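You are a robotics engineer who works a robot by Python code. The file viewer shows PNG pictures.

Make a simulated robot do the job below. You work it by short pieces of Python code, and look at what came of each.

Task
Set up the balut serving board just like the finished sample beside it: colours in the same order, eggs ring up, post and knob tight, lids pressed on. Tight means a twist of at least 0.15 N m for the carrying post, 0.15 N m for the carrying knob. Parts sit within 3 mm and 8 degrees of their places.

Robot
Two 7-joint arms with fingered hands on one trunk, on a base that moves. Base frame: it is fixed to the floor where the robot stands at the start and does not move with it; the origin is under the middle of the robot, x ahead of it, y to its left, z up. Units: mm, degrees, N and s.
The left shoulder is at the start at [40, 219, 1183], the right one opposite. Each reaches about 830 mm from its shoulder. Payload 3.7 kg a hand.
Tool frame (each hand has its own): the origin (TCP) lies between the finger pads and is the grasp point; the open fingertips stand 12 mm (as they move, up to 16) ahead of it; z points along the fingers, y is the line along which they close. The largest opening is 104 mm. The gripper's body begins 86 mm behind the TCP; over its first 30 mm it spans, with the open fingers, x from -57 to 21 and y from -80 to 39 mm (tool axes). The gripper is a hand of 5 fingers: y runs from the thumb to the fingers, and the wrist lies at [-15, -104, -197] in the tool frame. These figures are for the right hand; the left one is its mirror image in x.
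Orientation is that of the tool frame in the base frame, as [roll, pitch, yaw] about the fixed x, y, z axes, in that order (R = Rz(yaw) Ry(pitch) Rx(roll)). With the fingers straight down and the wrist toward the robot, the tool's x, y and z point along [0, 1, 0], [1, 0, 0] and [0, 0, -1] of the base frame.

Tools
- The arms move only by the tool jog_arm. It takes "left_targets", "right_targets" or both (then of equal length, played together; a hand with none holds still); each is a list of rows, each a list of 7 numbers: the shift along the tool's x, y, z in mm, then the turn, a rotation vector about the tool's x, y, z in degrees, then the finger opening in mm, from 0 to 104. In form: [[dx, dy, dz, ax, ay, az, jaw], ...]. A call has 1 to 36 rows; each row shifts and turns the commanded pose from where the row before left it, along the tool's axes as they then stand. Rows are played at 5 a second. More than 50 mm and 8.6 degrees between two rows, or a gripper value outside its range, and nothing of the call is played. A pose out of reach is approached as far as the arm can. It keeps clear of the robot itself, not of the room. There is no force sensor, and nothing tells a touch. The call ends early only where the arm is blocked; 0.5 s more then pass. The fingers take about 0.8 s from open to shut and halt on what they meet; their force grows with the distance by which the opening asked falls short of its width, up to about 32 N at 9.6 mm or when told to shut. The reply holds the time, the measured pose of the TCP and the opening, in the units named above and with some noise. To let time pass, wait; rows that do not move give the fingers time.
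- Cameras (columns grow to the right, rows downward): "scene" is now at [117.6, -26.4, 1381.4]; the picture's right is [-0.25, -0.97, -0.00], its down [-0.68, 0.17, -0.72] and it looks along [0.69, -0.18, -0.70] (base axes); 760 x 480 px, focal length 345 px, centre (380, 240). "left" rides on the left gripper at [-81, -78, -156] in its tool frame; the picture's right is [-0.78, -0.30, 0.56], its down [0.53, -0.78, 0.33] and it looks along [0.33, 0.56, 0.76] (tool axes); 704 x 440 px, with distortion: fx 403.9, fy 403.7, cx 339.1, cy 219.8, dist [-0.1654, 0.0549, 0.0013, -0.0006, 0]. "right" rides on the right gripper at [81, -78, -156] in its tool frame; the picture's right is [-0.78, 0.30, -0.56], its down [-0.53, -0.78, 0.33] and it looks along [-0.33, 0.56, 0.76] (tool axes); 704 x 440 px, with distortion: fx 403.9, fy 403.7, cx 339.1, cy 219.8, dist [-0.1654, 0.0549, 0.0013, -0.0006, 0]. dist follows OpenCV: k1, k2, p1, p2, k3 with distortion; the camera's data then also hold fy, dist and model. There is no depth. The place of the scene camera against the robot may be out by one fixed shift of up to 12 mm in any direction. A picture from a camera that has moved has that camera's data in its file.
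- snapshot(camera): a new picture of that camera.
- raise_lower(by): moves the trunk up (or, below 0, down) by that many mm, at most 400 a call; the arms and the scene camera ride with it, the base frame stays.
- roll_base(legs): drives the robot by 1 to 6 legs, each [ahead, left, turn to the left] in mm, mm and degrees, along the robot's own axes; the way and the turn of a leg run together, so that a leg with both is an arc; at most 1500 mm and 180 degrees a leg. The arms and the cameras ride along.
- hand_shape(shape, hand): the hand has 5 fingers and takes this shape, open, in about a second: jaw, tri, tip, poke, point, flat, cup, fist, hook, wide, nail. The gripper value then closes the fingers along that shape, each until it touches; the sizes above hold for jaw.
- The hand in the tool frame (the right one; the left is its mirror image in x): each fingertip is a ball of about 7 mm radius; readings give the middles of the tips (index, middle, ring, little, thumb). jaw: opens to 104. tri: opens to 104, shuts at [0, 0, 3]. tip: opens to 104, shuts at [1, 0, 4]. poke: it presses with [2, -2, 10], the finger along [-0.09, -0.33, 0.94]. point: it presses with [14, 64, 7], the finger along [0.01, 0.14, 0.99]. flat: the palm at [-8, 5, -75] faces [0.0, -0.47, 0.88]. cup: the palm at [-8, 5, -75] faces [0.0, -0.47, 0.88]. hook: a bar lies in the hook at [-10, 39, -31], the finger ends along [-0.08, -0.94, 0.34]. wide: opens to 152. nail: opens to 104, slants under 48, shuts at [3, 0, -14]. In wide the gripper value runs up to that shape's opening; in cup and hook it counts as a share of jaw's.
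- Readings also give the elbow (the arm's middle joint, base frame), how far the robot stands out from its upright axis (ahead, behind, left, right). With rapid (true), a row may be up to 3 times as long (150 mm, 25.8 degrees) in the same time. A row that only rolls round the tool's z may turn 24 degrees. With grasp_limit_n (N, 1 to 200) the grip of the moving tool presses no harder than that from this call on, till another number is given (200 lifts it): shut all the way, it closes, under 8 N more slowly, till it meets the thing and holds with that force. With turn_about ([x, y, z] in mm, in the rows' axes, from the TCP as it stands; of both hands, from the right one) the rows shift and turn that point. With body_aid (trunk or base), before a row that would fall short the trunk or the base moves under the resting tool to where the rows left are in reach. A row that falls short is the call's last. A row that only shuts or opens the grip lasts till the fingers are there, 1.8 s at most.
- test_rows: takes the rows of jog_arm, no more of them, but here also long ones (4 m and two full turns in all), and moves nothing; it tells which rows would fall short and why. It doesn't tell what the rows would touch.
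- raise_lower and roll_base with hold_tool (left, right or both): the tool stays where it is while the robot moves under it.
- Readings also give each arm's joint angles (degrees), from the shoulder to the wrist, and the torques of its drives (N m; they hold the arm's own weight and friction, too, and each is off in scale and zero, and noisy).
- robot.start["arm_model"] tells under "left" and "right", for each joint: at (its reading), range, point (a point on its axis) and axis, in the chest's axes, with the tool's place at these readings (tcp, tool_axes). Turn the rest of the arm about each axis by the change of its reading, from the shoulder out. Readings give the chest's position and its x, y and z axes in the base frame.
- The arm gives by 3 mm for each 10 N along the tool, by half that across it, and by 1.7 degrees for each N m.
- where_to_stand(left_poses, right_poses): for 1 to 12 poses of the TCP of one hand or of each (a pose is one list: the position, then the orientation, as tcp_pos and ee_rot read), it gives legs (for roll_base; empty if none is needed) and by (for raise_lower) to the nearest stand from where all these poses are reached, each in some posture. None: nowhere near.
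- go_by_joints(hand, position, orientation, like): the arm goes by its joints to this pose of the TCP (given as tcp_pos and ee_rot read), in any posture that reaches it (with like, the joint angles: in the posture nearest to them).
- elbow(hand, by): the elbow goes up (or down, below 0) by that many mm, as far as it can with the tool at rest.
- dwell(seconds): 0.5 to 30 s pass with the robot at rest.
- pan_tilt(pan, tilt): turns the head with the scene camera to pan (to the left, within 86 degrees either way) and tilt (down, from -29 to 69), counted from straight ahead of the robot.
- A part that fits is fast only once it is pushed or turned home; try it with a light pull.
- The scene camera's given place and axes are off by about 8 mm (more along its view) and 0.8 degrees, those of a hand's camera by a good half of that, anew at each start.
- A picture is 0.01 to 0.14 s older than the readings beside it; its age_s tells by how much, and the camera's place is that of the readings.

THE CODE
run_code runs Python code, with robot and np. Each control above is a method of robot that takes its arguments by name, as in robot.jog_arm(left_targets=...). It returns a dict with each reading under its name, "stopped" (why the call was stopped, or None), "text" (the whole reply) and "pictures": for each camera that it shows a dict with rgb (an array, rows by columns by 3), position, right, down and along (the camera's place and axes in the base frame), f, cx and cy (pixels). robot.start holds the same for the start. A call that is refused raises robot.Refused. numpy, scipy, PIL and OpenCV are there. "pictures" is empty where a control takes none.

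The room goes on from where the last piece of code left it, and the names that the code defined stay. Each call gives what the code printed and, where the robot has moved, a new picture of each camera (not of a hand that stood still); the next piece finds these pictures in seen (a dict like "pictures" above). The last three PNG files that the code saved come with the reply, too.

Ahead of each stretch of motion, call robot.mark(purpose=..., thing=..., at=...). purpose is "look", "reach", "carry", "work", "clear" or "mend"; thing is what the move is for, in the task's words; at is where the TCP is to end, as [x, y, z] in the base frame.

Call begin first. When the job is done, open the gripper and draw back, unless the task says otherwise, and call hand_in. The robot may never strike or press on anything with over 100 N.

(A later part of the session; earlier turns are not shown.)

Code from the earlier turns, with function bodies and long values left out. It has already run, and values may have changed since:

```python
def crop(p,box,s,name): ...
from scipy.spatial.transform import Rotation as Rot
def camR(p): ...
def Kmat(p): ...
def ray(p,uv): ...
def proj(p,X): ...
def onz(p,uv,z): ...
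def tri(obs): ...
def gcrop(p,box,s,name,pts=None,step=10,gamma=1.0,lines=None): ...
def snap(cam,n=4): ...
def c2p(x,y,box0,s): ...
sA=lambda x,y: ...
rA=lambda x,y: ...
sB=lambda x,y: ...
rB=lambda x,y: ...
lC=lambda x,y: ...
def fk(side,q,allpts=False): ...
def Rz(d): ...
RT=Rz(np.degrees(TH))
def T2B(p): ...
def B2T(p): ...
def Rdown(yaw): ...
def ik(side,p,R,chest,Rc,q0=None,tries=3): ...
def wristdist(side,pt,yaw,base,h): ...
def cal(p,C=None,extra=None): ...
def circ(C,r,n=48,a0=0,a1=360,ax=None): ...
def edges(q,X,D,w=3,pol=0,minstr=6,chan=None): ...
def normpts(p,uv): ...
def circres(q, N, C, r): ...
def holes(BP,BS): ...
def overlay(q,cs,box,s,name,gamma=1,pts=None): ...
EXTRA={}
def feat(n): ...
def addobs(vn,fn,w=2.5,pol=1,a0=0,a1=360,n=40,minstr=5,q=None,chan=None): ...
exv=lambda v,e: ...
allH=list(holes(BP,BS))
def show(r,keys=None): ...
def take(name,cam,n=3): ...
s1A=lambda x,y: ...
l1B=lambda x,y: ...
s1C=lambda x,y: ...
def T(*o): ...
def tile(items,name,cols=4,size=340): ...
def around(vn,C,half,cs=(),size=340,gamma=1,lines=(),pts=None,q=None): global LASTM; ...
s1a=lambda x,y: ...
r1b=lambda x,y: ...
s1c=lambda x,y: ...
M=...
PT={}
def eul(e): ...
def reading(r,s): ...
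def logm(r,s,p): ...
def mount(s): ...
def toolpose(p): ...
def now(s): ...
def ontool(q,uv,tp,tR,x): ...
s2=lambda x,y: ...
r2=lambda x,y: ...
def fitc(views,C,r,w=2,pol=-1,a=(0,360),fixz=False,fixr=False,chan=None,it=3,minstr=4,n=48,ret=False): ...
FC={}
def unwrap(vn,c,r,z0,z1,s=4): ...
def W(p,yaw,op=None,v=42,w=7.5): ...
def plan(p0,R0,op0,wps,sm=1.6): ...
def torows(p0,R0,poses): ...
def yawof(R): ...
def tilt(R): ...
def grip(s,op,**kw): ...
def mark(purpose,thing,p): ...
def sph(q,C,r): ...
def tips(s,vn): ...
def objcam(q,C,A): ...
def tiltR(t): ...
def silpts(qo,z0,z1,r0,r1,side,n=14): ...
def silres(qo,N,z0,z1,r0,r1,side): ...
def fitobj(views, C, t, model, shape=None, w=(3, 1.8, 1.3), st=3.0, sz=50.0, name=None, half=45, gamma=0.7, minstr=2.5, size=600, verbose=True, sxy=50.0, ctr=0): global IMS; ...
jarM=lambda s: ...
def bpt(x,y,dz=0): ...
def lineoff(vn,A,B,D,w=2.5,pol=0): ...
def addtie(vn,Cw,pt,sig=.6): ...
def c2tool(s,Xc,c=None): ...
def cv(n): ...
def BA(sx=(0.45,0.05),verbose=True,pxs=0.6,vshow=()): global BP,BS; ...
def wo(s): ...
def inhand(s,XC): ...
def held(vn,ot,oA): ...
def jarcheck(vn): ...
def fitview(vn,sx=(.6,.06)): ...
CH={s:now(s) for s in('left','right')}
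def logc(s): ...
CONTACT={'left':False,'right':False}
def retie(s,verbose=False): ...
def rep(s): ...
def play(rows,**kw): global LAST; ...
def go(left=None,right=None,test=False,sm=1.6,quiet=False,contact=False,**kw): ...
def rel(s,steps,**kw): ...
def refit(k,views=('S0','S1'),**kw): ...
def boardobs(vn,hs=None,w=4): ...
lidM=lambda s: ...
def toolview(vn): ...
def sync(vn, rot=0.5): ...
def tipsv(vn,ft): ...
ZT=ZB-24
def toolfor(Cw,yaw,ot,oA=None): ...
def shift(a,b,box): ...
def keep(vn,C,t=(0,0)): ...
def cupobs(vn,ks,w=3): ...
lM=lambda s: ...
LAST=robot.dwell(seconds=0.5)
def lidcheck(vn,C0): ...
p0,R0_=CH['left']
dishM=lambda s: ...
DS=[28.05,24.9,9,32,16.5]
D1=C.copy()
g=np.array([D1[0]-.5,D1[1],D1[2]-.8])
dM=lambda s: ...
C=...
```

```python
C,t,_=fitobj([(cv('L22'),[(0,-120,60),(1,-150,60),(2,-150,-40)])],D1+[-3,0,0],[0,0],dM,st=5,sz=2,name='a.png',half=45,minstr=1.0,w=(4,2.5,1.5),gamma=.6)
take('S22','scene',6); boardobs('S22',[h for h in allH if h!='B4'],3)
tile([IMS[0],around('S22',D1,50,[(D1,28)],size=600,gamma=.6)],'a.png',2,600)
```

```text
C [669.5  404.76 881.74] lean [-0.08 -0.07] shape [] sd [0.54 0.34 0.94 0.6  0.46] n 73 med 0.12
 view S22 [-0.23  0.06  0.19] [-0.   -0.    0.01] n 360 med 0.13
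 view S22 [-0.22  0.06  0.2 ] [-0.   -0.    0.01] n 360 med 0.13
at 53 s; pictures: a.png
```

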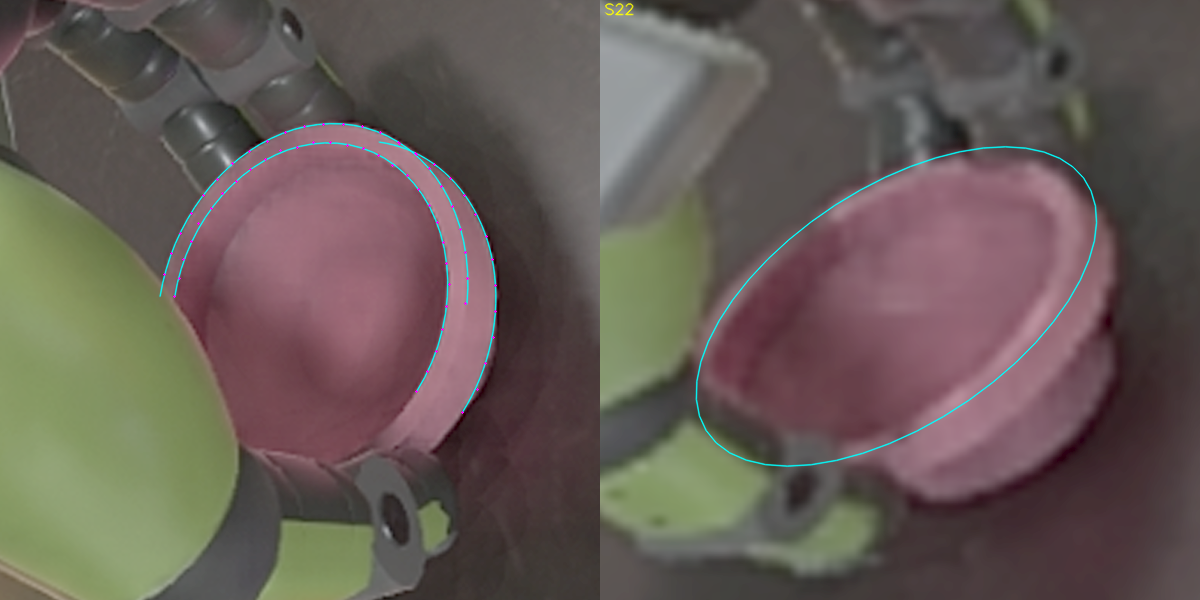

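```python
duse=[(0,-120,60),(1,-150,60),(2,-150,-40)]
C,t,_=fitobj([(cv('L22'),duse)],[C[0],C[1],D1[2]+.2],[0,0],dM,st=.5,sz=.3,minstr=1.0,w=(2.5,1.5))
DC=keep('L22',C,t); ot,oA=inhand('left',DC); print(ot)
B2=feat('B2')[0]; pp,RR=toolfor(B2+[0,0,32+4],0,ot,oA); p0,R0_=CH['left']; print(pp)
mark('carry','pink dish',pp-[0,0,16])
go(left=[W(p0+[0,0,20],R0_,v=16),W(p0+[2,-15,48],R0_,v=26),W(pp+[-2,18,18],RR,v=36),W(pp,RR,v=12)],sm=2)
take('L23','left');take('S23','scene',6)
boardobs('L23',['B3','h3','F3','h4','F4','h2']); sync('L23'); boardobs('S23',['B3','h3','h4','F1','F2','F3','F4'],3)
C0,t0=held('L23',*inhand('left',DC)); print(C0,t0)
C,t,_=fitobj([(cv('L23'),duse)],C0,t0,dM,st=1,sz=.4,minstr=1.0,w=(3,2,1.5),name='a.png')
foot=C-tiltR(t)@[0,0,32]; print('foot-hole',np.round(foot-B2,2))
tile([IMS[0],around('L23',B2,45,[feat('B2'),(foot,16.5)],size=600,gamma=.7),around('S23',B2+[0,0,10],45,[feat('B2'),(foot,16.5),(C,28)],size=600,gamma=.7)],'a.png',3,600)
```

```text
C [669.66 404.86 881.46] lean [-0.16 -0.11] shape [] sd [0.18 0.11 0.28 0.31 0.31] n 73 med 0.13
[ 2.3 -1.   0. ]
[697.5 159.6 909.8]
left cmd [697.5 159.6 909.8] yaw 0.0 | cam-cmd [-0.8 -1.4  0.5] read-cmd [-0.3 -1.2 -0.5] rot [0.24, -0.22, 0.01] | open 46.6 q [78, 43, -90, 112, -137, 75, -104] elb [470.0, 439.0, 1132.0]
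 view L23 [-0.71  0.72 -0.59] [0.01 0.02 0.02] n 88 med 0.17
 view L23 [-0.79  0.77 -0.58] [ 0.01  0.03 -0.  ] n 99 med 0.21
 sync [-1.46 -0.9  -0.24] [ 0.24 -0.19  0.01]
 view S23 [-0.27  0.02  0.25] [ 0.01 -0.   -0.01] n 229 med 0.12
 view S23 [-0.27  0.02  0.25] [ 0.01 -0.   -0.01] n 229 med 0.12
[695.  161.  909.5] [-0.2 -0.2]
 C [694.55 161.2  909.48] lean [0.16 0.  ] shape [] sd [0.22 0.14 0.37 0.39 0.39] n 71 med 0.09
foot-hole [-2.  -0.7  3.7]
at 57 s; pictures: scene, left, a.png
```

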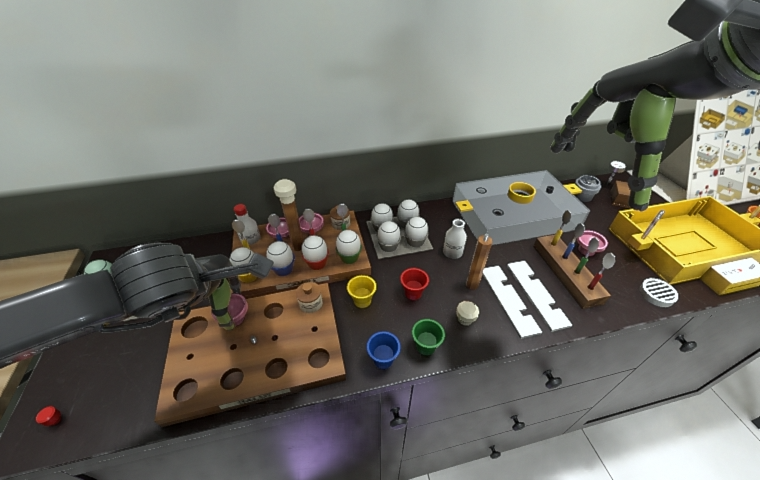

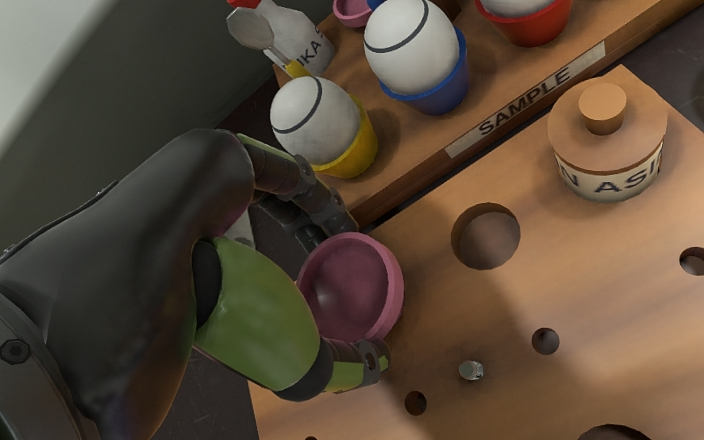

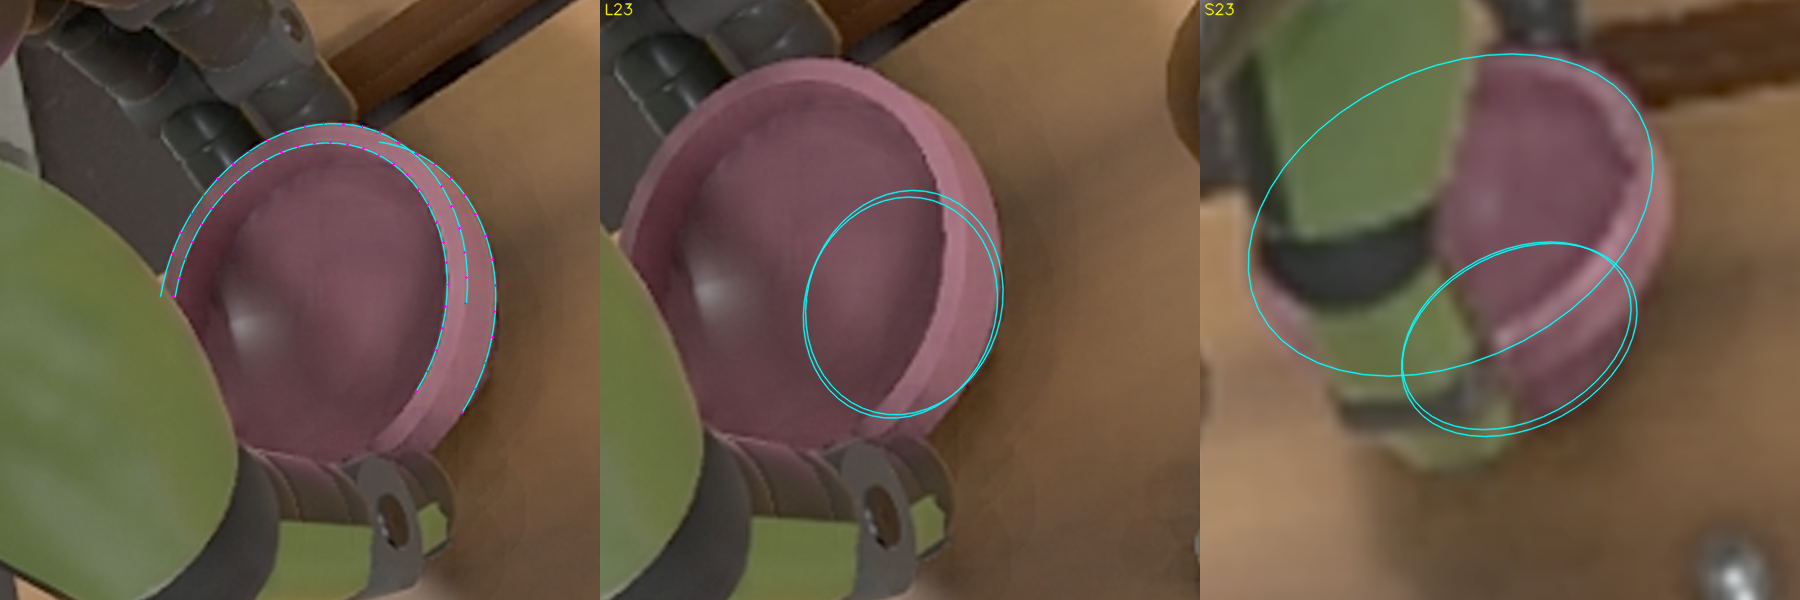

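```python
cnt=[100]
def nv(s):
    cnt[0]+=1; return s[0].upper()+str(cnt[0])
def measure(s,hs,XC,model,use,cups=(),st=1,sz=.6,w=(3,2,1.5),name='a.png',minstr=1.0,**kw):
    vn=nv(s); take(vn,s); 
    p,R=toolview(vn); EXTRA[vn]=np.r_[RT@(CH[s][0]-p)*(0 if CONTACT[s] else .6),0,0,0]
    if cups: cupobs(vn,cups,4)
    import io,contextlib
    with contextlib.redirect_stdout(io.StringIO()): boardobs(vn,hs)
    if cups: cupobs(vn,cups,2)
    fitview(vn,(1,.08))
    C0,t0=held(vn,*inhand(s,XC))
    C,t,_=fitobj([(cv(vn),use)],C0,t0,model,st=st,sz=sz,minstr=minstr,w=w,name=name,**kw)
    print(' moved in hand',np.round(C-C0,1),np.round(t-t0,1),' tool-cmd',np.round(toolview(vn)[0]-CH[s][0],1))
    return vn,C,t
DC=keep('L23',C,t); d=B2-foot
rel('left',[([d[0],d[1],-2],None,None,3),([0,0,-6],None,None,3.5)],sm=1,contact=True)
vn,C,t=measure('left',['B3','h3','F3','h4','h2'],DC,dM,duse); foot=C-tiltR(t)@[0,0,32]; print('foot-hole',np.round(foot-B2,2))
if foot[2]-B2[2]<-2.5:
    rel('left',[([0,0,-12-(foot[2]-B2[2])-1.2],None,None,5)],sm=1,contact=True)
    vn,C,t=measure('left',['B3','h3','F3','h4','h2'],DC,dM,duse); foot=C-tiltR(t)@[0,0,32]; print('foot-hole',np.round(foot-B2,2))
```

```text
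left cmd [698.  159.5 901.5] yaw 0.0 | cam-cmd [ 0.6 -0.   0.4] read-cmd [0.8 0.1 1.7] rot [0.15, -0.09, -0.0] | open 46.6 q [77, 43, -90, 111, -138, 74, -104] elb [471.0, 440.0, 1132.0]
 view L101 [-0.38 -0.06  0.2 ] [-0.    0.02 -0.01] n 88 med 0.21
 C [696.96 161.57 901.8 ] lean [ 0.2  -0.04] shape [] sd [0.29 0.19 0.5  0.42 0.39] n 72 med 0.09
 moved in hand [ 0.   0.  -0.1] [ 0. -0.]  tool-cmd [ 0.4 -0.4  0.4]
foot-hole [ 0.4 -0.3 -4. ]
left cmd [698.  159.5 892.3] yaw 0.0 | cam-cmd [0.7 0.1 1.6] read-cmd [-0.3  0.2  0.4] rot [-0.03, 0.02, 0.13] | open 46.6 q [76, 42, -91, 111, -139, 73, -104] elb [469.0, 440.0, 1125.0]
 view L102 [-0.77  0.58 -0.38] [ 0.04  0.04 -0.05] n 80 med 0.20
 C [696.71 162.35 893.21] lean [0.3  0.09] shape [] sd [0.29 0.19 0.5  0.42 0.39] n 73 med 0.09
 moved in hand [ 0.1  0.  -0.1] [-0. -0.]  tool-cmd [0.1 0.4 1.1]
foot-hole [  0.1   0.4 -12.5]
at 59 s; pictures: scene, left, a.png
```

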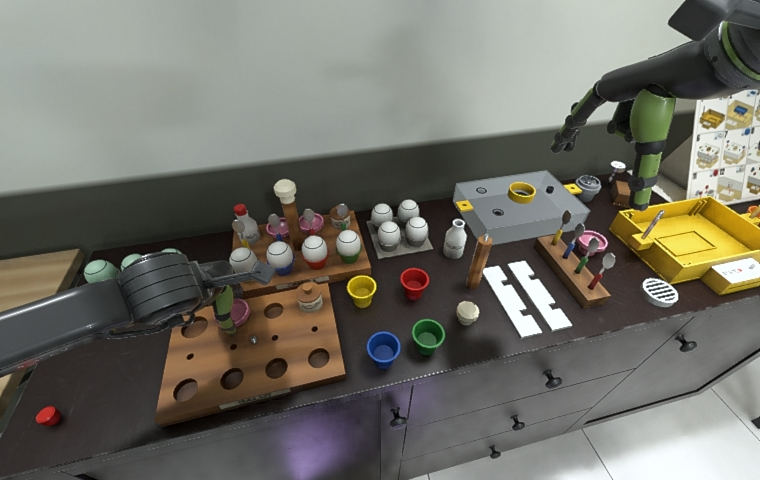

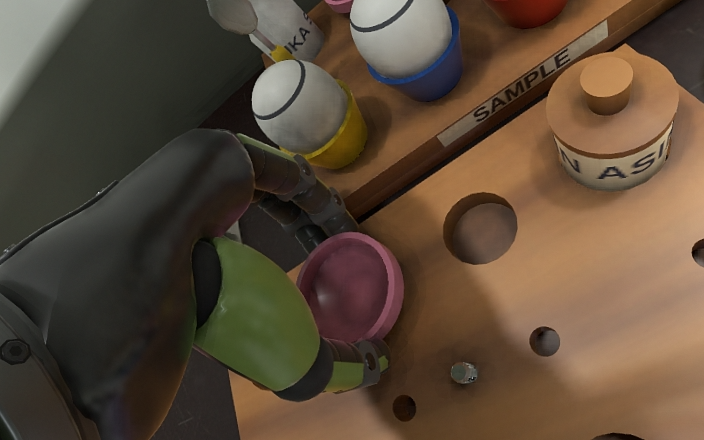

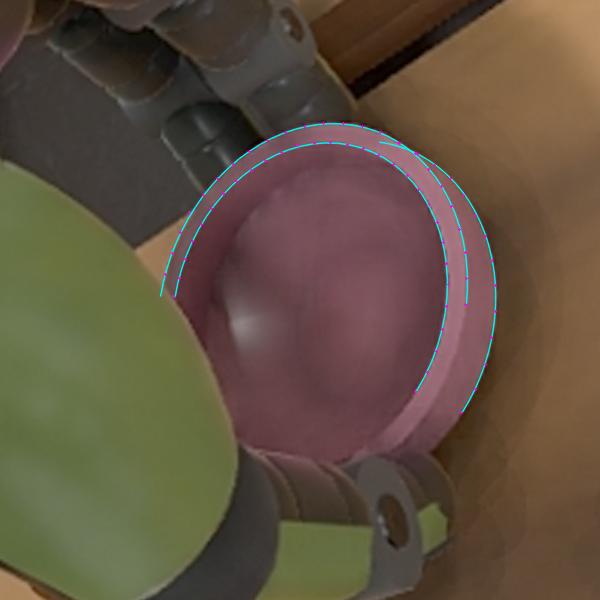

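```python
take('R3','right',5); cupobs('R3',['cY','cG','cR'],3); fitview('R3',(1,.06))
ft=[[8.7,58.1,3.0],[-8.7,58.6,4.1],[0.2,-59.3,2.1]]
tile([around('R3',t_,18,lines=[sph(cv('R3'),t_,7)],size=450,gamma=.6) for t_ in tipsv('R3',ft)],'a.png',3,450)
refit('mouth',('S0','S1','R0','R1'),d=np.array([1,4,-4]))
for k in('post top','post stud','knob top','eggFL','eggFR','eggBL','eggBR','rack FL','rack BL','spY tip','spR tip'): PT[k]=T(*M[k])[0]; print(k,PT[k])
print('tab',T(('S0',sB(470,200)),('R1',r1b(992,119)),('S1',s1a(243,28))),'cover corner',T(('S1',s1a(404,200)),('R1',r1b(925,378))))
botM=lambda s:[('c',0,s[0],0),('c',0,s[1],0),('c',-s[3],s[2],0),('s',-s[3],-s[4],s[2],s[2],1,0),('s',-s[3],-s[4],s[2],s[2],-1,0)]
C,t,BOS=fitobj([(cv('R1'),[(0,0,360),(1,0,360),(2,90,170),(3,),(4,)]),(cv('R0'),[(0,0,360),(1,0,360),(2,90,170),(3,)]),(cv('S1'),[(0,0,360),(2,80,220),(3,),(4,)])],FC['mouth'][0],[0,0],botM,[12,8,20.8,80,35],st=.01,name='b.png',half=55,minstr=1.5,size=500,ctr=-40)
print(C[2]-ZT)
```

```text
view R3 [0.36 0.52 0.36] [ 0.   -0.01 -0.  ] n 120 med 0.14
  fit [773.01, -284.91, 930.31] 12.25 n 192 med 0.16
post top [ 677.4 -285.   971.5]
post stud [ 677.8 -285.5  982.5]
knob top [ 607.2 -237.5  879.5]
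eggFL [ 823.  -153.   906.8]
eggFR [ 821.8 -215.5  906. ]
eggBL [ 885.6 -154.5  906.9]
eggBR [ 883.4 -217.   907.3]
rack FL [ 570.6 -458.1  875.1]
rack BL [ 743.9 -466.6  871.2]
spY tip [ 718.7 -487.3  963. ]
spR tip [ 596.9 -485.3  962.5]
tab (array([ 855.5, -340.7,  902.9]), [0.4, 0.2, 0.2]) cover corner (array([ 774.4, -357.9,  895. ]), [0.1, 0.1])
 C [ 773.18 -285.11  932.67] lean [0. 0.] shape [10.45 10.41 21.33 85.48 35.  ] sd [0.37 0.14 0.43 0.01 0.01 0.13 0.14 0.13 0.42 5.  ] n 329 med 0.15
82.91574323274119
at 59 s; pictures: a.png, b.png
```

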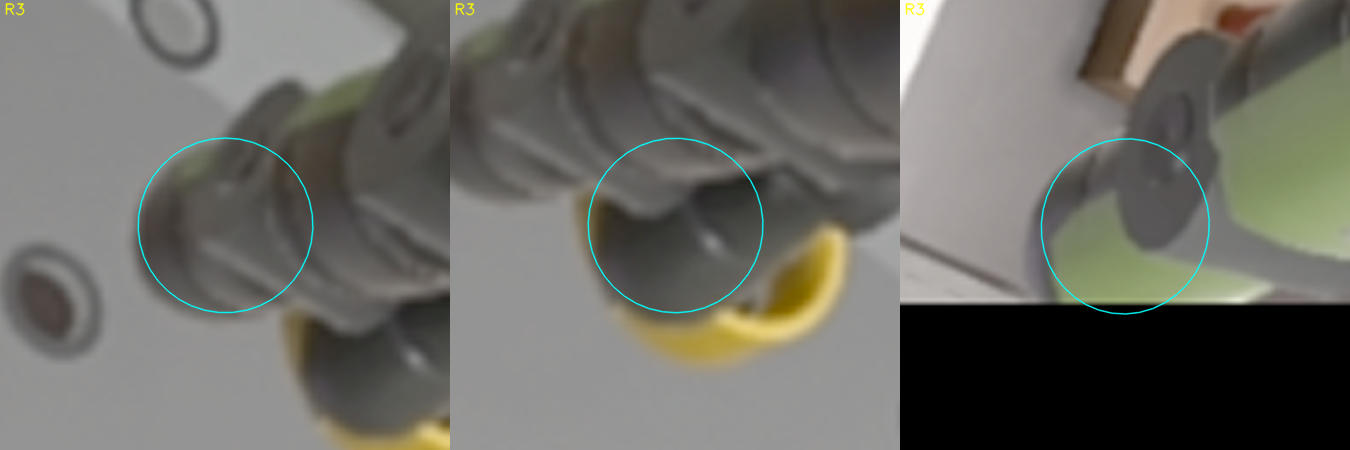

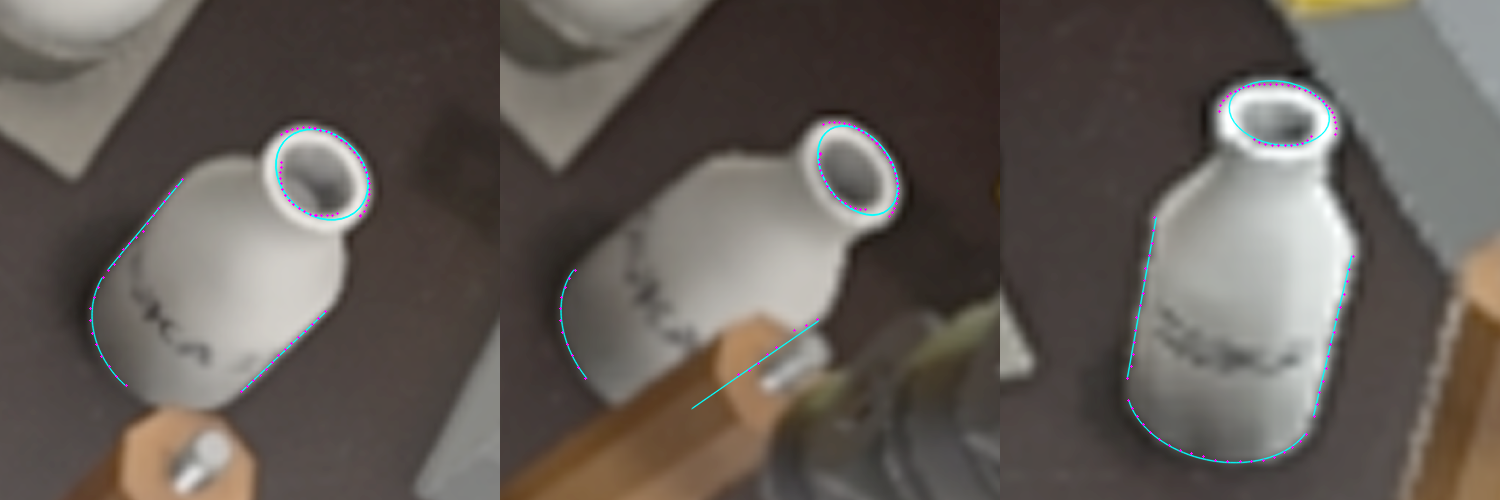

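```python
p,R=toolview('R3'); CH['right']=(p,R); print(p,yawof(R),tilt(R))
Cp=FC['cap'][0]; Bo=FC['mouth'][0]; p0,R0_=CH['left']
mark('clear','pink dish',p0+[0,0,35])
go(left=[W(p0+[0,0,.5],R0_,68),W(p0+[0,0,28],R0_,68,v=22)],quiet=True,sm=1)
wl=[W(p0+[-20,50,42],0,55),W(Cp+[0,-15,52],0,42),W(Cp+[0,0,36],0,42,v=20)]
wr=[W([750,-290,1060],18,70),W([Bo[0],Bo[1],1010],20,62,v=36),W([Bo[0],Bo[1],Bo[2]+22],20,62,v=28)]
go(left=wl,right=wr,test=True)
mark('reach','vinegar bottle',[Bo[0],Bo[1],ZT+44])
go(left=wl,right=wr)
take('L24','left');take('R4','right');take('S24','scene',4)
```

```text
[ 562.6 -312.8 1183.4] 0.022251969200538516 [-0.1  0.1]
11 rows every row is in reach
left fingertips at the last pose, as now bent (base frame): [[708.0, 281.0, 903.0], [711.0, 297.0, 903.0], [667.0, 323.0, 964.0], [667.0, 334.0, 969.0], [628.0, 305.0, 904.0]]
right fingertips at the last pose, as now bent (base frame): [[761.0, -407.0, 950.0], [765.0, -425.0, 949.0], [703.0, -451.0, 1008.0], [702.0, -462.0, 1015.0], [646.0, -435.0, 951.0]]
left cmd [601.8 417.4 906.5] yaw -0.0 | cam-cmd [ 0.  -1.  -0.2] read-cmd [-0.5 -0.7  0.5] rot [-0.03, 0.22, 0.03] | open 42.4 q [72, 91, -89, 120, -123, 45, -137] elb [242.0, 557.0, 1180.0]
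right cmd [ 773.  -284.9  952.3] yaw 20.0 | cam-cmd [-0.8  3.1  0.7] read-cmd [-0.8 -0.3 -0.2] rot [-0.21, -0.15, 0.09] | open 61.7 q [-60, 132, 37, 87, -74, 25, -170] elb [431.0, -427.0, 1282.0]
at 64 s; pictures: scene, right, left
```

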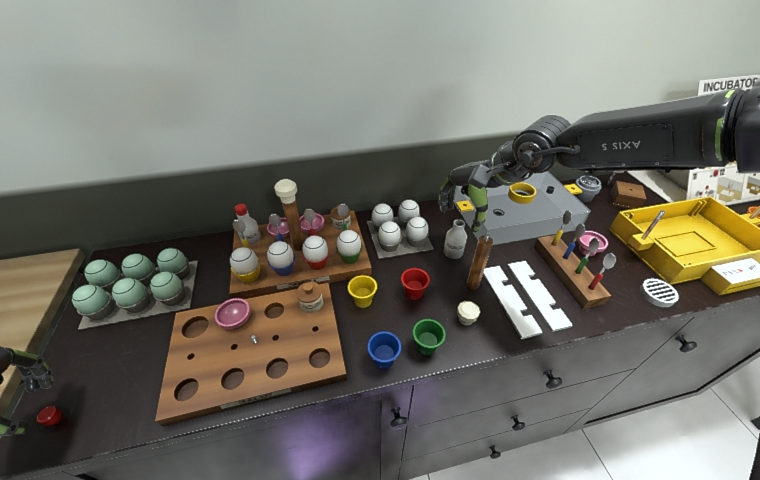

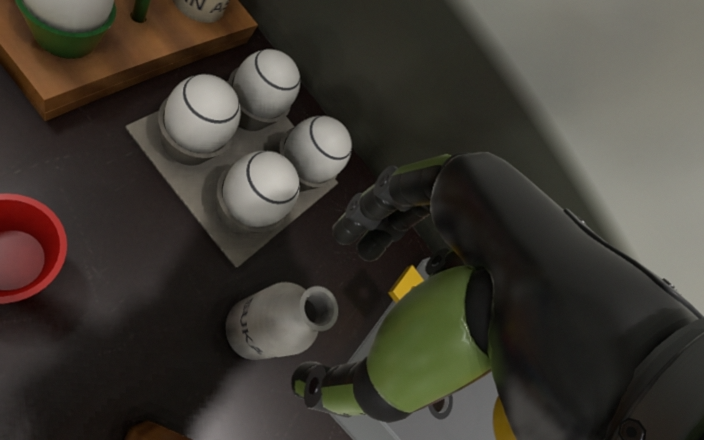

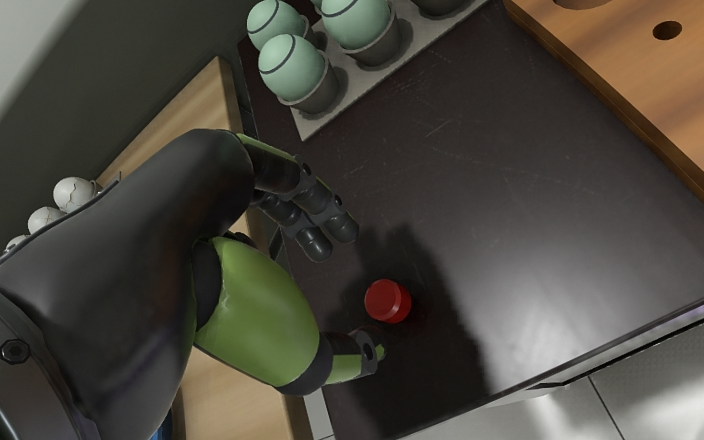

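```python
B1=feat('B1')[0]; gb=np.array([Bo[0],Bo[1],ZT+44])
print(LAST['text'][LAST['text'].find('right_elbow'):])
go(right=[W(gb,20,v=25),W(gb+[0,0,90],20),W([700,-150,1000],30),W([690,200,1000],50),W(B1+[0,0,32],51)],test=True)
def ikr(side,pt,yaw,q0):
    return ik(side,T2B(pt),Rdown(yaw),np.array(LAST['chest position']),np.array(LAST['chest axes']).T,q0,tries=-1)
for n,pt,y in[('bottle',gb,20),('B1',B1+[0,0,32],51),('dish2',[700,-570,882],-20),('egg',[885,-217,890],0),('F1',feat('F1')[0]+[0,0,30],30)]:
    print(n,ikr('right',pt,y,LAST['right_joint angles']),ikr('right',pt,y,[80,40,-90,100,-135,75,-104]))
```

```text
right_elbow: [342.9, -500.6, 1281.8]
left joints allow a turn about the tool's z of: [10.0, -330.0]
right joints allow a turn about the tool's z of: [0.0, 0.0]
trunk travel left (down, up): [-421.0, 50.0]
robot x, y, heading: [189.6, -15.9, -11.0]
stands out: [654.0, 329.0, 601.0, 522.0]
chest position: [191.0, -16.3, 1183.5]
chest axes: [[0.9823, -0.1872, -0.0016], [0.1872, 0.9823, -0.0005], [0.0016, 0.0002, 1.0]]
head pan, tilt: [-14.2, 44.2]
21 rows right hand would fall short: row 13, 14, 15, 16, 17, 18, 19, 20, 21 (row 13: joint 1, 2 at its end (1 is at the shoulder); short by 42.0 mm and 2.0 degrees; another posture of the arm reaches the last pose; with body_aid the robot looks for a place from which the rows are in reach)
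right fingertips at the last pose, as now bent (base frame): [[750.0, 124.0, 902.0], [762.0, 111.0, 902.0], [738.0, 70.0, 961.0], [745.0, 60.0, 968.0], [697.0, 68.0, 903.0]]
bottle (np.float64(5.974871942258286), array([ -63. ,  140.8,   23.2,   86. ,  -67.3,    9.8, -169. ])) (np.float64(0.005612378856368327), array([  85.3,   56.2, -100.6,   83.8,  -98.6,   38.8, -167.6]))
B1 (np.float64(247.76584760078802), array([ -63. ,  144. ,   53.2,  120. , -139.2,   13.9, -104.3])) (np.float64(0.0013200569241146236), array([  77.4,   -7.9,  -87.7,   64. , -118.3,   53.9, -153.9]))
dish2 (np.float64(9.148885106876366e-05), array([ -62.3,  112.8,   24.1,   71.2,  -79.7,   21.5, -156.9])) (np.float64(0.00031060853078443315), array([  71.4,   76.5,  -86.7,   71.2, -102.9,   39.3, -157.7]))
egg (np.float64(93.18829636883903), array([ -63. ,  144. ,   30.5,   85.9, -115.3,   17.3, -103.3])) (np.float64(0.002060051305761487), array([  79.2,   29.4,  -88.2,   54.1, -115.1,   48.9, -146.5]))
F1 (np.float64(233.9473529627356), array([ -63. ,  144. ,   54.9,  131. , -141.8,   25.9,  -81.6])) (np.float64(6.471119581801858e-05), array([  77.5,   -8.9,  -93.9,   89.7, -137.8,   76. , -105.6]))
at 64 s; pictures: scene
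```

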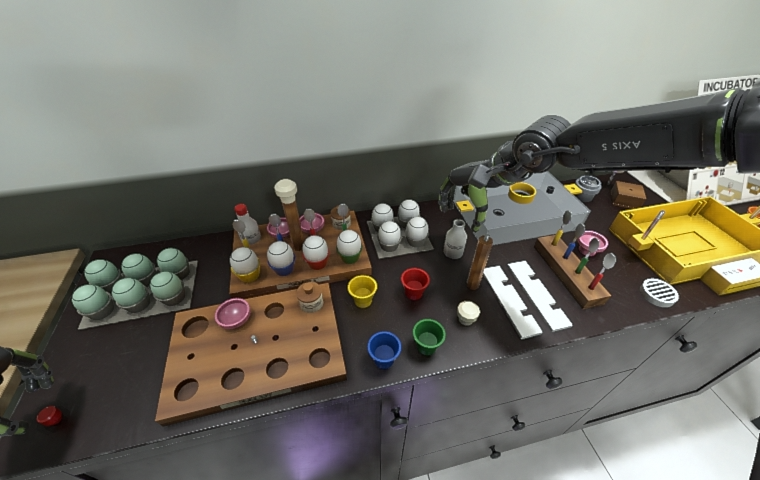

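```python
chest=np.array(LAST['chest position']);Rc=np.array(LAST['chest axes']).T
def fkT(side,q):
    t,R,pts,ax=fk(side,q,True); return B2T(chest+Rc@t),RT.T@Rc@R,(chest+pts@Rc.T)@RT
D2=fitc(['S0','S1'],FC['dish2'][0]+[1,2,-3],28.3,w=2.5)[0]
e,qa=ikr('right',[765,-300,1060],15,LAST['right_joint angles']); print(e,qa)
for tgt,y in(([D2[0],D2[1],1040],-20),([D2[0]-30,D2[1],1060],-20)):
    e,qb=ikr('right',tgt,y,[75,78,-86,75,-103,45,-150]); print(e,qb)
    for a in np.linspace(0,1,9):
        p,R,pts=fkT('right',qa+a*(qb-qa)); print('  ',p,np.degrees(np.arccos(-R[2,2])).round(),'elbow',pts[3],'wrist',pts[5])
gcrop(cv('S24'),(500,60,760,340),4,'a.png',step=20)
print(T(('S0',(739,88)),('S1',(698,95))), onz(cv('S1'),(690,198),ZT),onz(cv('S1'),(759,203),ZT))
```

```text
fit [701.34, -570.51, 880.73] 28.99 n 74 med 0.17
3.497117272296767e-05 [ -47.7  129.5   39.1   87.6  -69.9   40.1 -169. ]
5.3984639392999216e-05 [  89.1   78.3  -78.8   73.6 -103.    64.2 -163.5]
code56:10: RuntimeWarning: invalid value encountered in arccos
  p,R,pts=fkT('right',qa+a*(qb-qa)); print('  ',p,np.degrees(np.arccos(-R[2,2])).round(),'elbow',pts[3],'wrist',pts[5])
   [ 765. -300. 1060.] nan elbow [ 395.7 -433.6 1315.9] wrist [ 668.  -341.5 1257.2]
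   [ 742.8 -426.2 1110.6] 7.0 elbow [ 336.2 -458.1 1330.9] wrist [ 626.5 -427.1 1301.6]
   [ 696.8 -528.  1133.9] 9.0 elbow [ 281.9 -478.8 1322.1] wrist [ 574.4 -501.7 1319.3]
   [ 648.8 -597.5 1124.9] 8.0 elbow [ 241.8 -495.2 1294.7] wrist [ 527.8 -559.1 1309.1]
   [ 617.5 -632.7 1092.4] 5.0 elbow [ 221.7 -506.7 1257. ] wrist [ 500.5 -595.5 1279.3]
   [ 612.2 -637.8 1053.3] 4.0 elbow [ 223.3 -513.2 1219.2] wrist [ 499.2 -609.8 1244.3]
   [ 630.9 -621.4 1024.8] 5.0 elbow [ 243.7 -514.7 1190.7] wrist [ 521.8 -603.6 1219.3]
   [ 664.4 -595.1 1018.6] 4.0 elbow [ 276.4 -511.5 1179. ] wrist [ 559.  -581.4 1215.4]
   [ 701.3 -570.5 1040. ] nan elbow [ 312.4 -503.9 1187.9] wrist [ 598.1 -548.9 1237.2]
4.7451802782776016e-05 [  89.7   83.3  -76.    79.7 -102.8   67.9 -163. ]
   [ 765. -300. 1060.] nan elbow [ 395.7 -433.6 1315.9] wrist [ 668.  -341.5 1257.2]
   [ 741.8 -418.1 1111.9] 7.0 elbow [ 337.4 -456.1 1333.6] wrist [ 627.  -419.4 1303.8]
   [ 696.6 -514.2 1139.5] 9.0 elbow [ 283.  -475.5 1328.4] wrist [ 576.1 -488.3 1326.1]
   [ 648.4 -581.6 1137.5] 8.0 elbow [ 240.8 -491.3 1304.7] wrist [ 529.1 -542.6 1322.7]
   [ 614.1 -618.3 1112.6] 6.0 elbow [ 216.6 -503.2 1270. ] wrist [ 498.5 -578.9 1300. ]
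   [ 602.9 -627.3 1079.4] 3.0 elbow [ 212.4 -511.  1233.2] wrist [ 490.9 -595.7 1270.4]
   [ 614.1 -615.9 1053. ] 3.0 elbow [ 226.5 -514.6 1203.4] wrist [ 505.5 -594.  1247.4]
   [ 640.3 -593.6 1044.8] 3.0 elbow [ 253.4 -514.2 1187.5] wrist [ 534.9 -576.8 1241.3]
   [ 671.3 -570.5 1060. ] nan elbow [ 285.2 -510.  1189.8] wrist [ 568.1 -548.9 1257.2]
(array([ 880. , -888.9, 1082.9]), [0.5, 0.5]) [ 788.8 -947.5  849.8] [  727.6 -1097.2   849.8]
at 64 s; pictures: a.png
```

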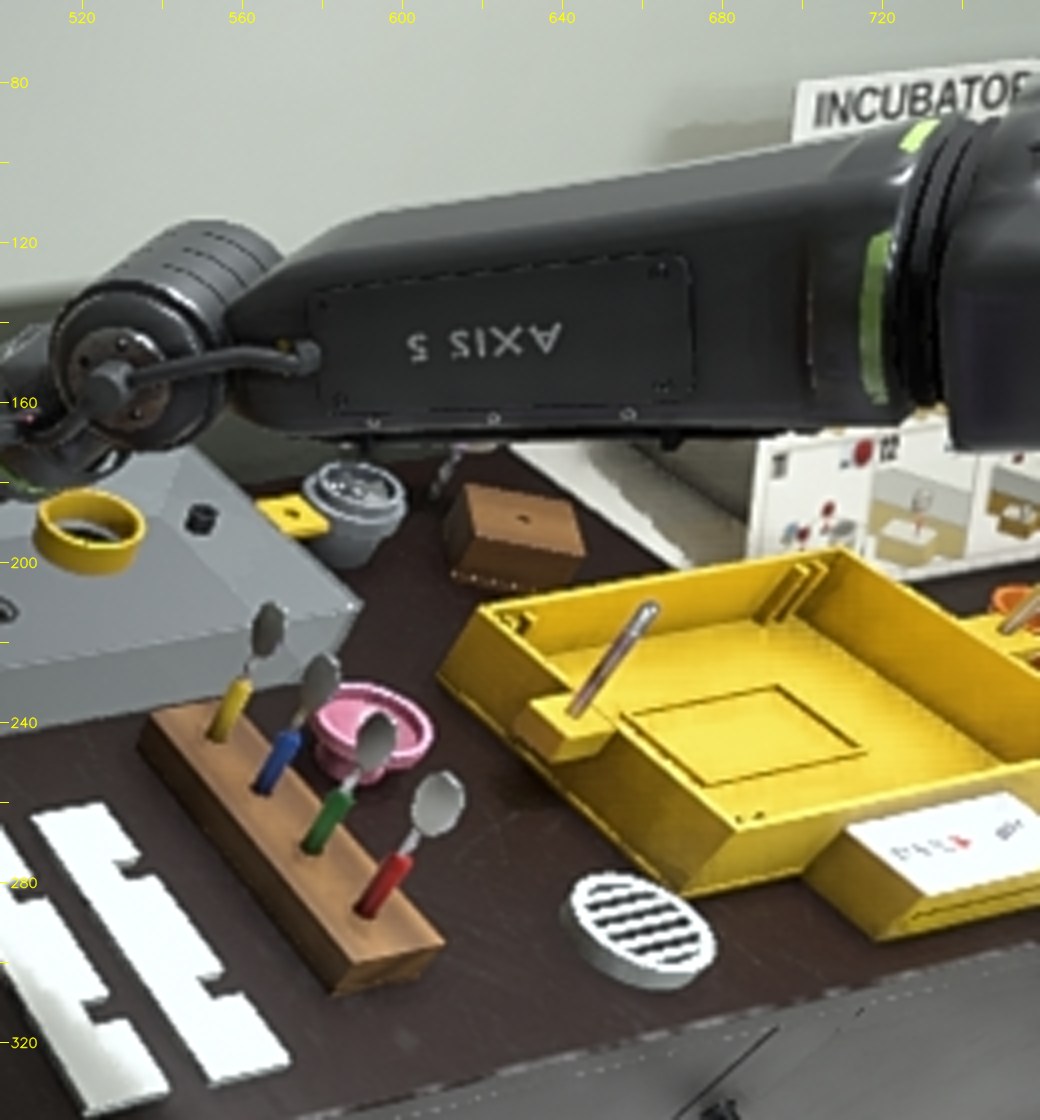

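```python
s24=lambda x,y:c2p(x,y,(500,60),4)
boardobs('S24',[h for h in allH if h not in('B4','B2')],3)
print('rod top',T(('S0',sB(1383,283)),('S24',s24(650,608))),'rod base',T(('S0',sB(1294,412)),('S24',s24(575,712))),'tray',onz(cv('S24'),s24(440,678),ZT))
e,qb=ikr('right',[D2[0],D2[1],1030],-8,[85,78,-80,75,-103,60,-158]); print(e,qb,ikr('right',[D2[0],D2[1],881],-8,qb))
mark('reach','pink dish',D2)
go(right=[W([770,-288,1000],19,66,v=36),W([765,-300,1055],15,76)])
def rpy(R): return Rot.from_matrix(RT@R).as_euler('xyz',degrees=True).tolist()
tp=np.array([D2[0],D2[1],1030.]); tR=RT.T@Rdown(-8)
r=robot.go_by_joints(hand='right',position=T2B(tp).tolist(),orientation=rpy(tR),like=qb.tolist()); LAST=r; print(r['stopped']); CH['right']=(tp,tR); rep('right')
go(right=[W(D2+[0,0,45],-8,76,v=34)],test=True)
```

```text
view S24 [-0.22  0.04  0.19] [-0.   -0.    0.01] n 320 med 0.12
 view S24 [-0.22  0.04  0.2 ] [-0.   -0.    0.01] n 320 med 0.12
rod top (array([ 660.4, -646.5,  973.1]), [0.0, 0.0]) rod base (array([ 661.4, -649.3,  903.4]), [0.3, 0.3]) tray [ 744.5 -667.2  849.8]
20.728778979856397 [ 131.5   77.5 -134.7   76.7  -90.    50.3 -169. ] (np.float64(15.856628927599576), array([  97. ,   75.7, -121.5,   71.9,  -90. ,   29.5, -169. ]))
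right cmd [ 765. -300. 1055.] yaw 15.0 | cam-cmd [-0.8 -0.3  1.1] read-cmd [-0.8 -0.7  0.3] rot [-0.14, 0.03, 0.11] | open 77.2 q [-47, 129, 39, 89, -71, 40, -168] elb [394.0, -438.0, 1315.0]
None
right cmd [ 701.3 -570.5 1030. ] yaw -8.0 | cam-cmd [ 0.2  1.1 -1.7] read-cmd [-1.5 -0.4  0.8] rot [-0.09, 0.11, 0.15] | open 77.3 q [46, 62, -6, 70, 58, -83, -8] elb [349.0, -476.0, 1093.0]
5 rows every row is in reach
right fingertips at the last pose, as now bent (base frame): [[628.0, -698.0, 922.0], [622.0, -714.0, 922.0], [567.0, -713.0, 981.0], [563.0, -724.0, 988.0], [538.0, -677.0, 923.0]]
at 71 s; pictures: scene, right
```

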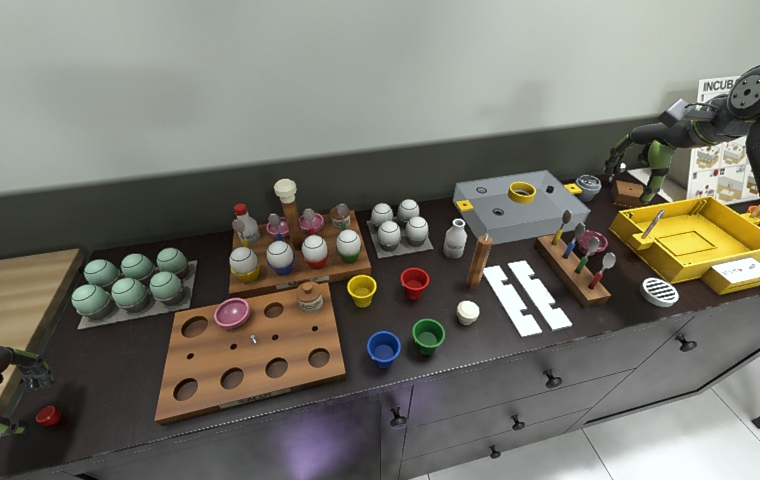

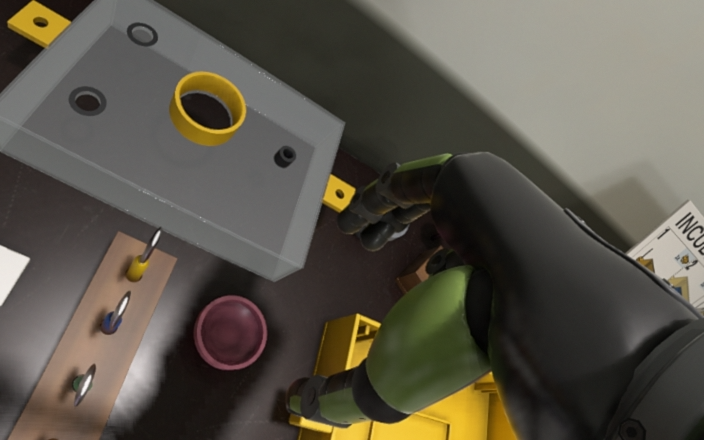

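```python
take('R5','right')
print(LAST['text'][LAST['text'].find('right_elbow'):][:200])
B3=feat('B3')[0]
go(right=[W(D2+[0,0,0],-8,76),W(D2+[0,0,140],-8),W([700,-380,1060],0),W([696,-100,1040],10),W(B3+[0,0,20],15)],test=True)
go(right=[W(D2+[0,0,45],-8,74,v=34)])
take('R6','right')
C,t,_=fitobj([(cv('R5'),[(0,0,360),(1,0,360)])],D2,[0,0],dM,st=.01,sz=1,half=45,minstr=1.5,w=(5,3,1.5)); i1=IMS[0]
C,t,_=fitobj([(cv('R6'),[(0,0,360),(1,0,360)])],[C[0],C[1],ZT+32],[0,0],dM,st=.01,sz=1,half=45,minstr=1.5,w=(6,3,1.5)); tile([i1,IMS[0]],'a.png',2,600)
print(toolview('R6')[0]-CH['right'][0])
```

```text
right_elbow: [253.3, -532.4, 1093.4]
trunk travel left (down, up): [-421.0, 50.0]
robot x, y, heading: [189.6, -15.9, -11.0]
stands out: [582.0, 330.0, 600.0, 656.0]
chest position: [191.5, -16.0, 118
26 rows every row is in reach
right fingertips at the last pose, as now bent (base frame): [[746.0, -24.0, 890.0], [747.0, -41.0, 890.0], [697.0, -62.0, 949.0], [697.0, -74.0, 956.0], [656.0, -39.0, 891.0]]
right cmd [ 701.3 -570.5  925.7] yaw -8.0 | cam-cmd [1.3 0.7 0.5] read-cmd [ 1.7  1.4 -0.3] rot [-0.24, 0.11, 0.21] | open 75.5 q [30, 59, -2, 69, 58, -70, -10] elb [329.0, -469.0, 1052.0]
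 C [ 701.76 -567.57  881.67] lean [-0.  0.] shape [] sd [0.13 0.17 0.5  0.01 0.01] n 103 med 0.11
 C [ 701.23 -569.13  883.86] lean [-0.  0.] shape [] sd [0.1  0.14 0.28 0.01 0.01] n 105 med 0.11
[1.3 1.1 0.5]
at 73 s; pictures: scene, right, a.png
```

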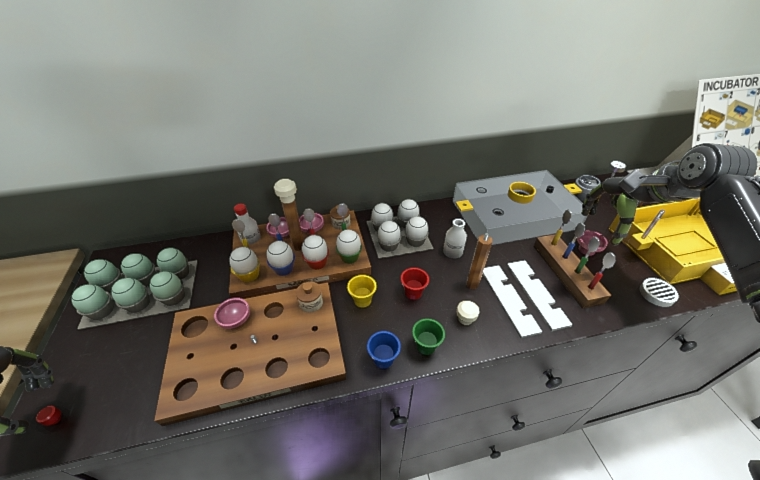

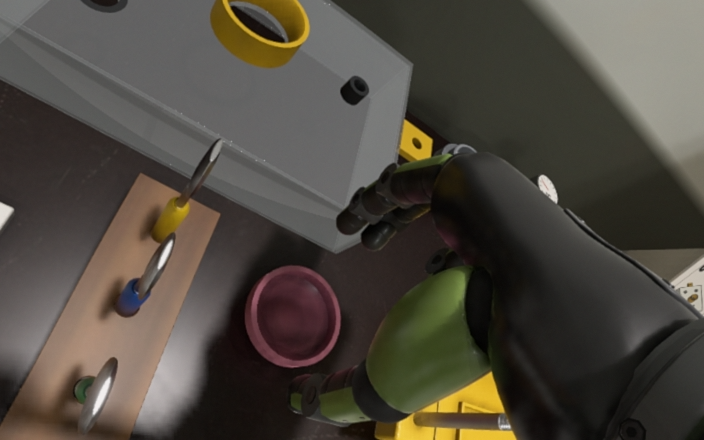

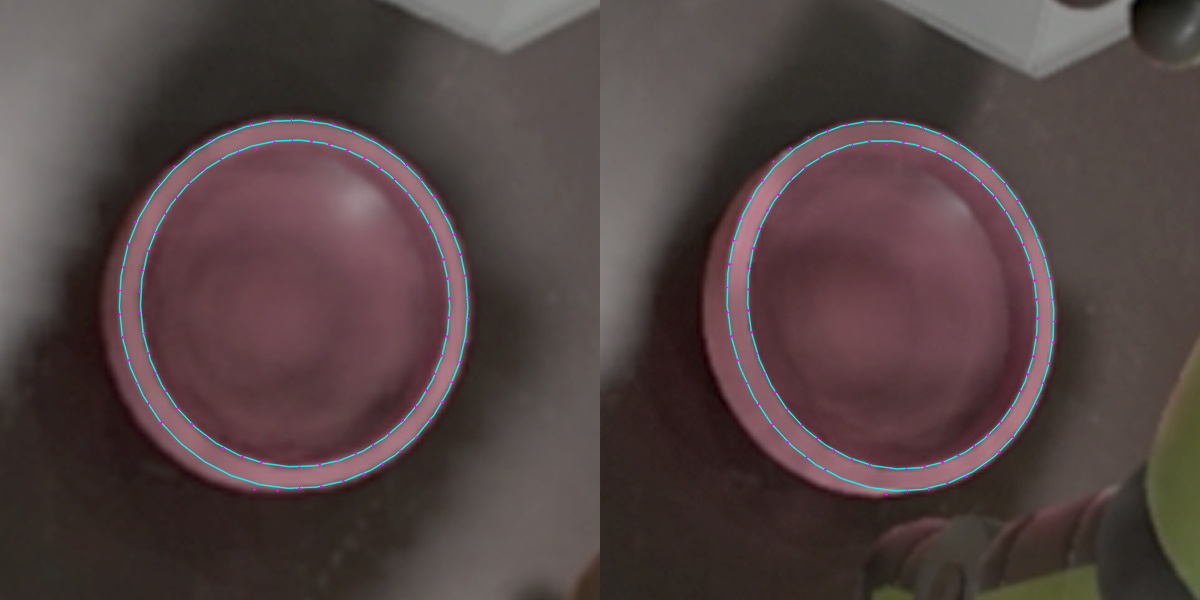

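```python
tp,tR=toolview('R6'); d=C-tp; print(d)
p0,R0_=CH['right']; g=p0+d+[0.3,-.3,-1.0]
go(right=[W(g+[0,0,12],R0_,72,v=20),W(g,R0_,72,v=8)],sm=1.2)
take('R7','right')
grip('right',44,grasp_limit_n=10)
take('R8','right')
ruse=lambda yaw:[(0,yaw-60,yaw+120),(1,yaw-60,yaw+150),(2,yaw+40,yaw+150)]
for vn in('R7','R8'):
    tp,tR=toolview(vn)
    C,t,_=fitobj([(cv(vn),ruse(-8))],tp+[-.3,.3,1],[0,0],dM,st=3,sz=2,name='a.png',half=45,minstr=1.0,w=(6,4,2.5,1.5),gamma=.6); print(tR.T@(C-tp))
```

```text
[ -1.5   0.3 -42.4]
right cmd [ 700.2 -570.5  882.3] yaw -8.0 | cam-cmd [-2.  -0.1 -0.7] read-cmd [0.6 1.4 1.3] rot [-0.13, 0.09, 0.12] | open 73.6 q [26, 57, -1, 68, 58, -65, -11] elb [324.0, -466.0, 1037.0]
right opening 47.4 tips [[9.1, 29.1, 3.5], [-7.1, 30.1, 4.4], [0.4, -33.7, 3.0]]
 C [ 698.36 -569.66  881.83] lean [ 0.39 -0.1 ] shape [] sd [0.48 0.44 0.95 0.58 0.45] n 73 med 0.09
[ 0.5  0.1 -0.1]
 C [ 696.25 -570.36  882.42] lean [ 0.49 -1.71] shape [] sd [0.45 0.43 0.91 0.6  0.41] n 70 med 0.08
[-0.4 -1.9 -0.8]
at 76 s; pictures: scene, right, a.png
```

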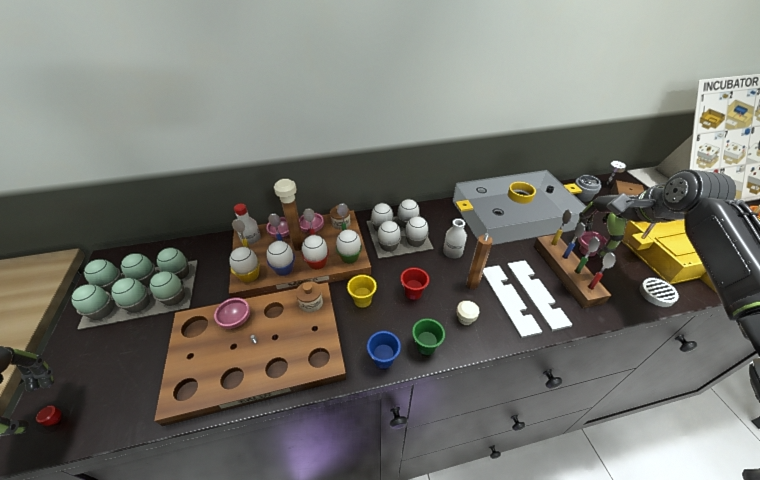

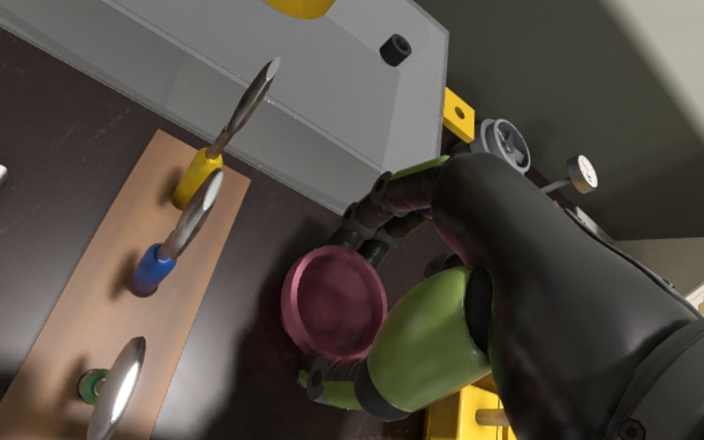

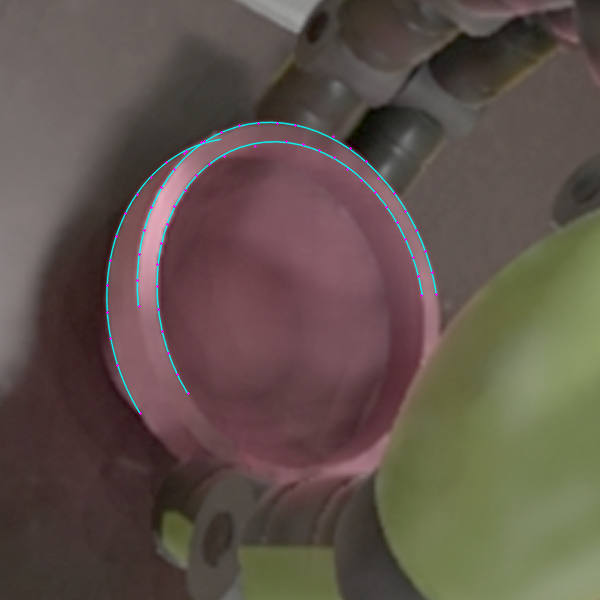

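```python
DC=keep('R8',C,t); ot,oA=inhand('right',DC); print(ot)
pp,RR=toolfor(B3+[0,0,32+5],15,ot,oA); p0,R0_=CH['right']; print(pp)
mark('carry','pink dish',pp-[0,0,17])
go(right=[W(p0+[0,0,25],R0_,v=18),W(p0+[0,0,120],R0_,v=38),W([705,-500,1042],-4),W([705,-200,1042],8),W(pp+[0,-25,60],RR),W(pp+[0,0,25],RR,v=30),W(pp,RR,v=12)],sm=2)
take('R9','right');take('S25','scene',6)
```

```text
[-0.4 -1.9 -0.8]
[698.   96.8 910. ]
right cmd [698.   96.8 910. ] yaw 15.0 | cam-cmd [-0.3 -0.2  1. ] read-cmd [ 0.4 -0.6  1.9] rot [-0.01, -0.05, -0.13] | open 47.6 q [59, 5, -67, 92, 25, -88, 54] elb [506.0, -207.0, 1029.0]
at 82 s; pictures: scene, right
```

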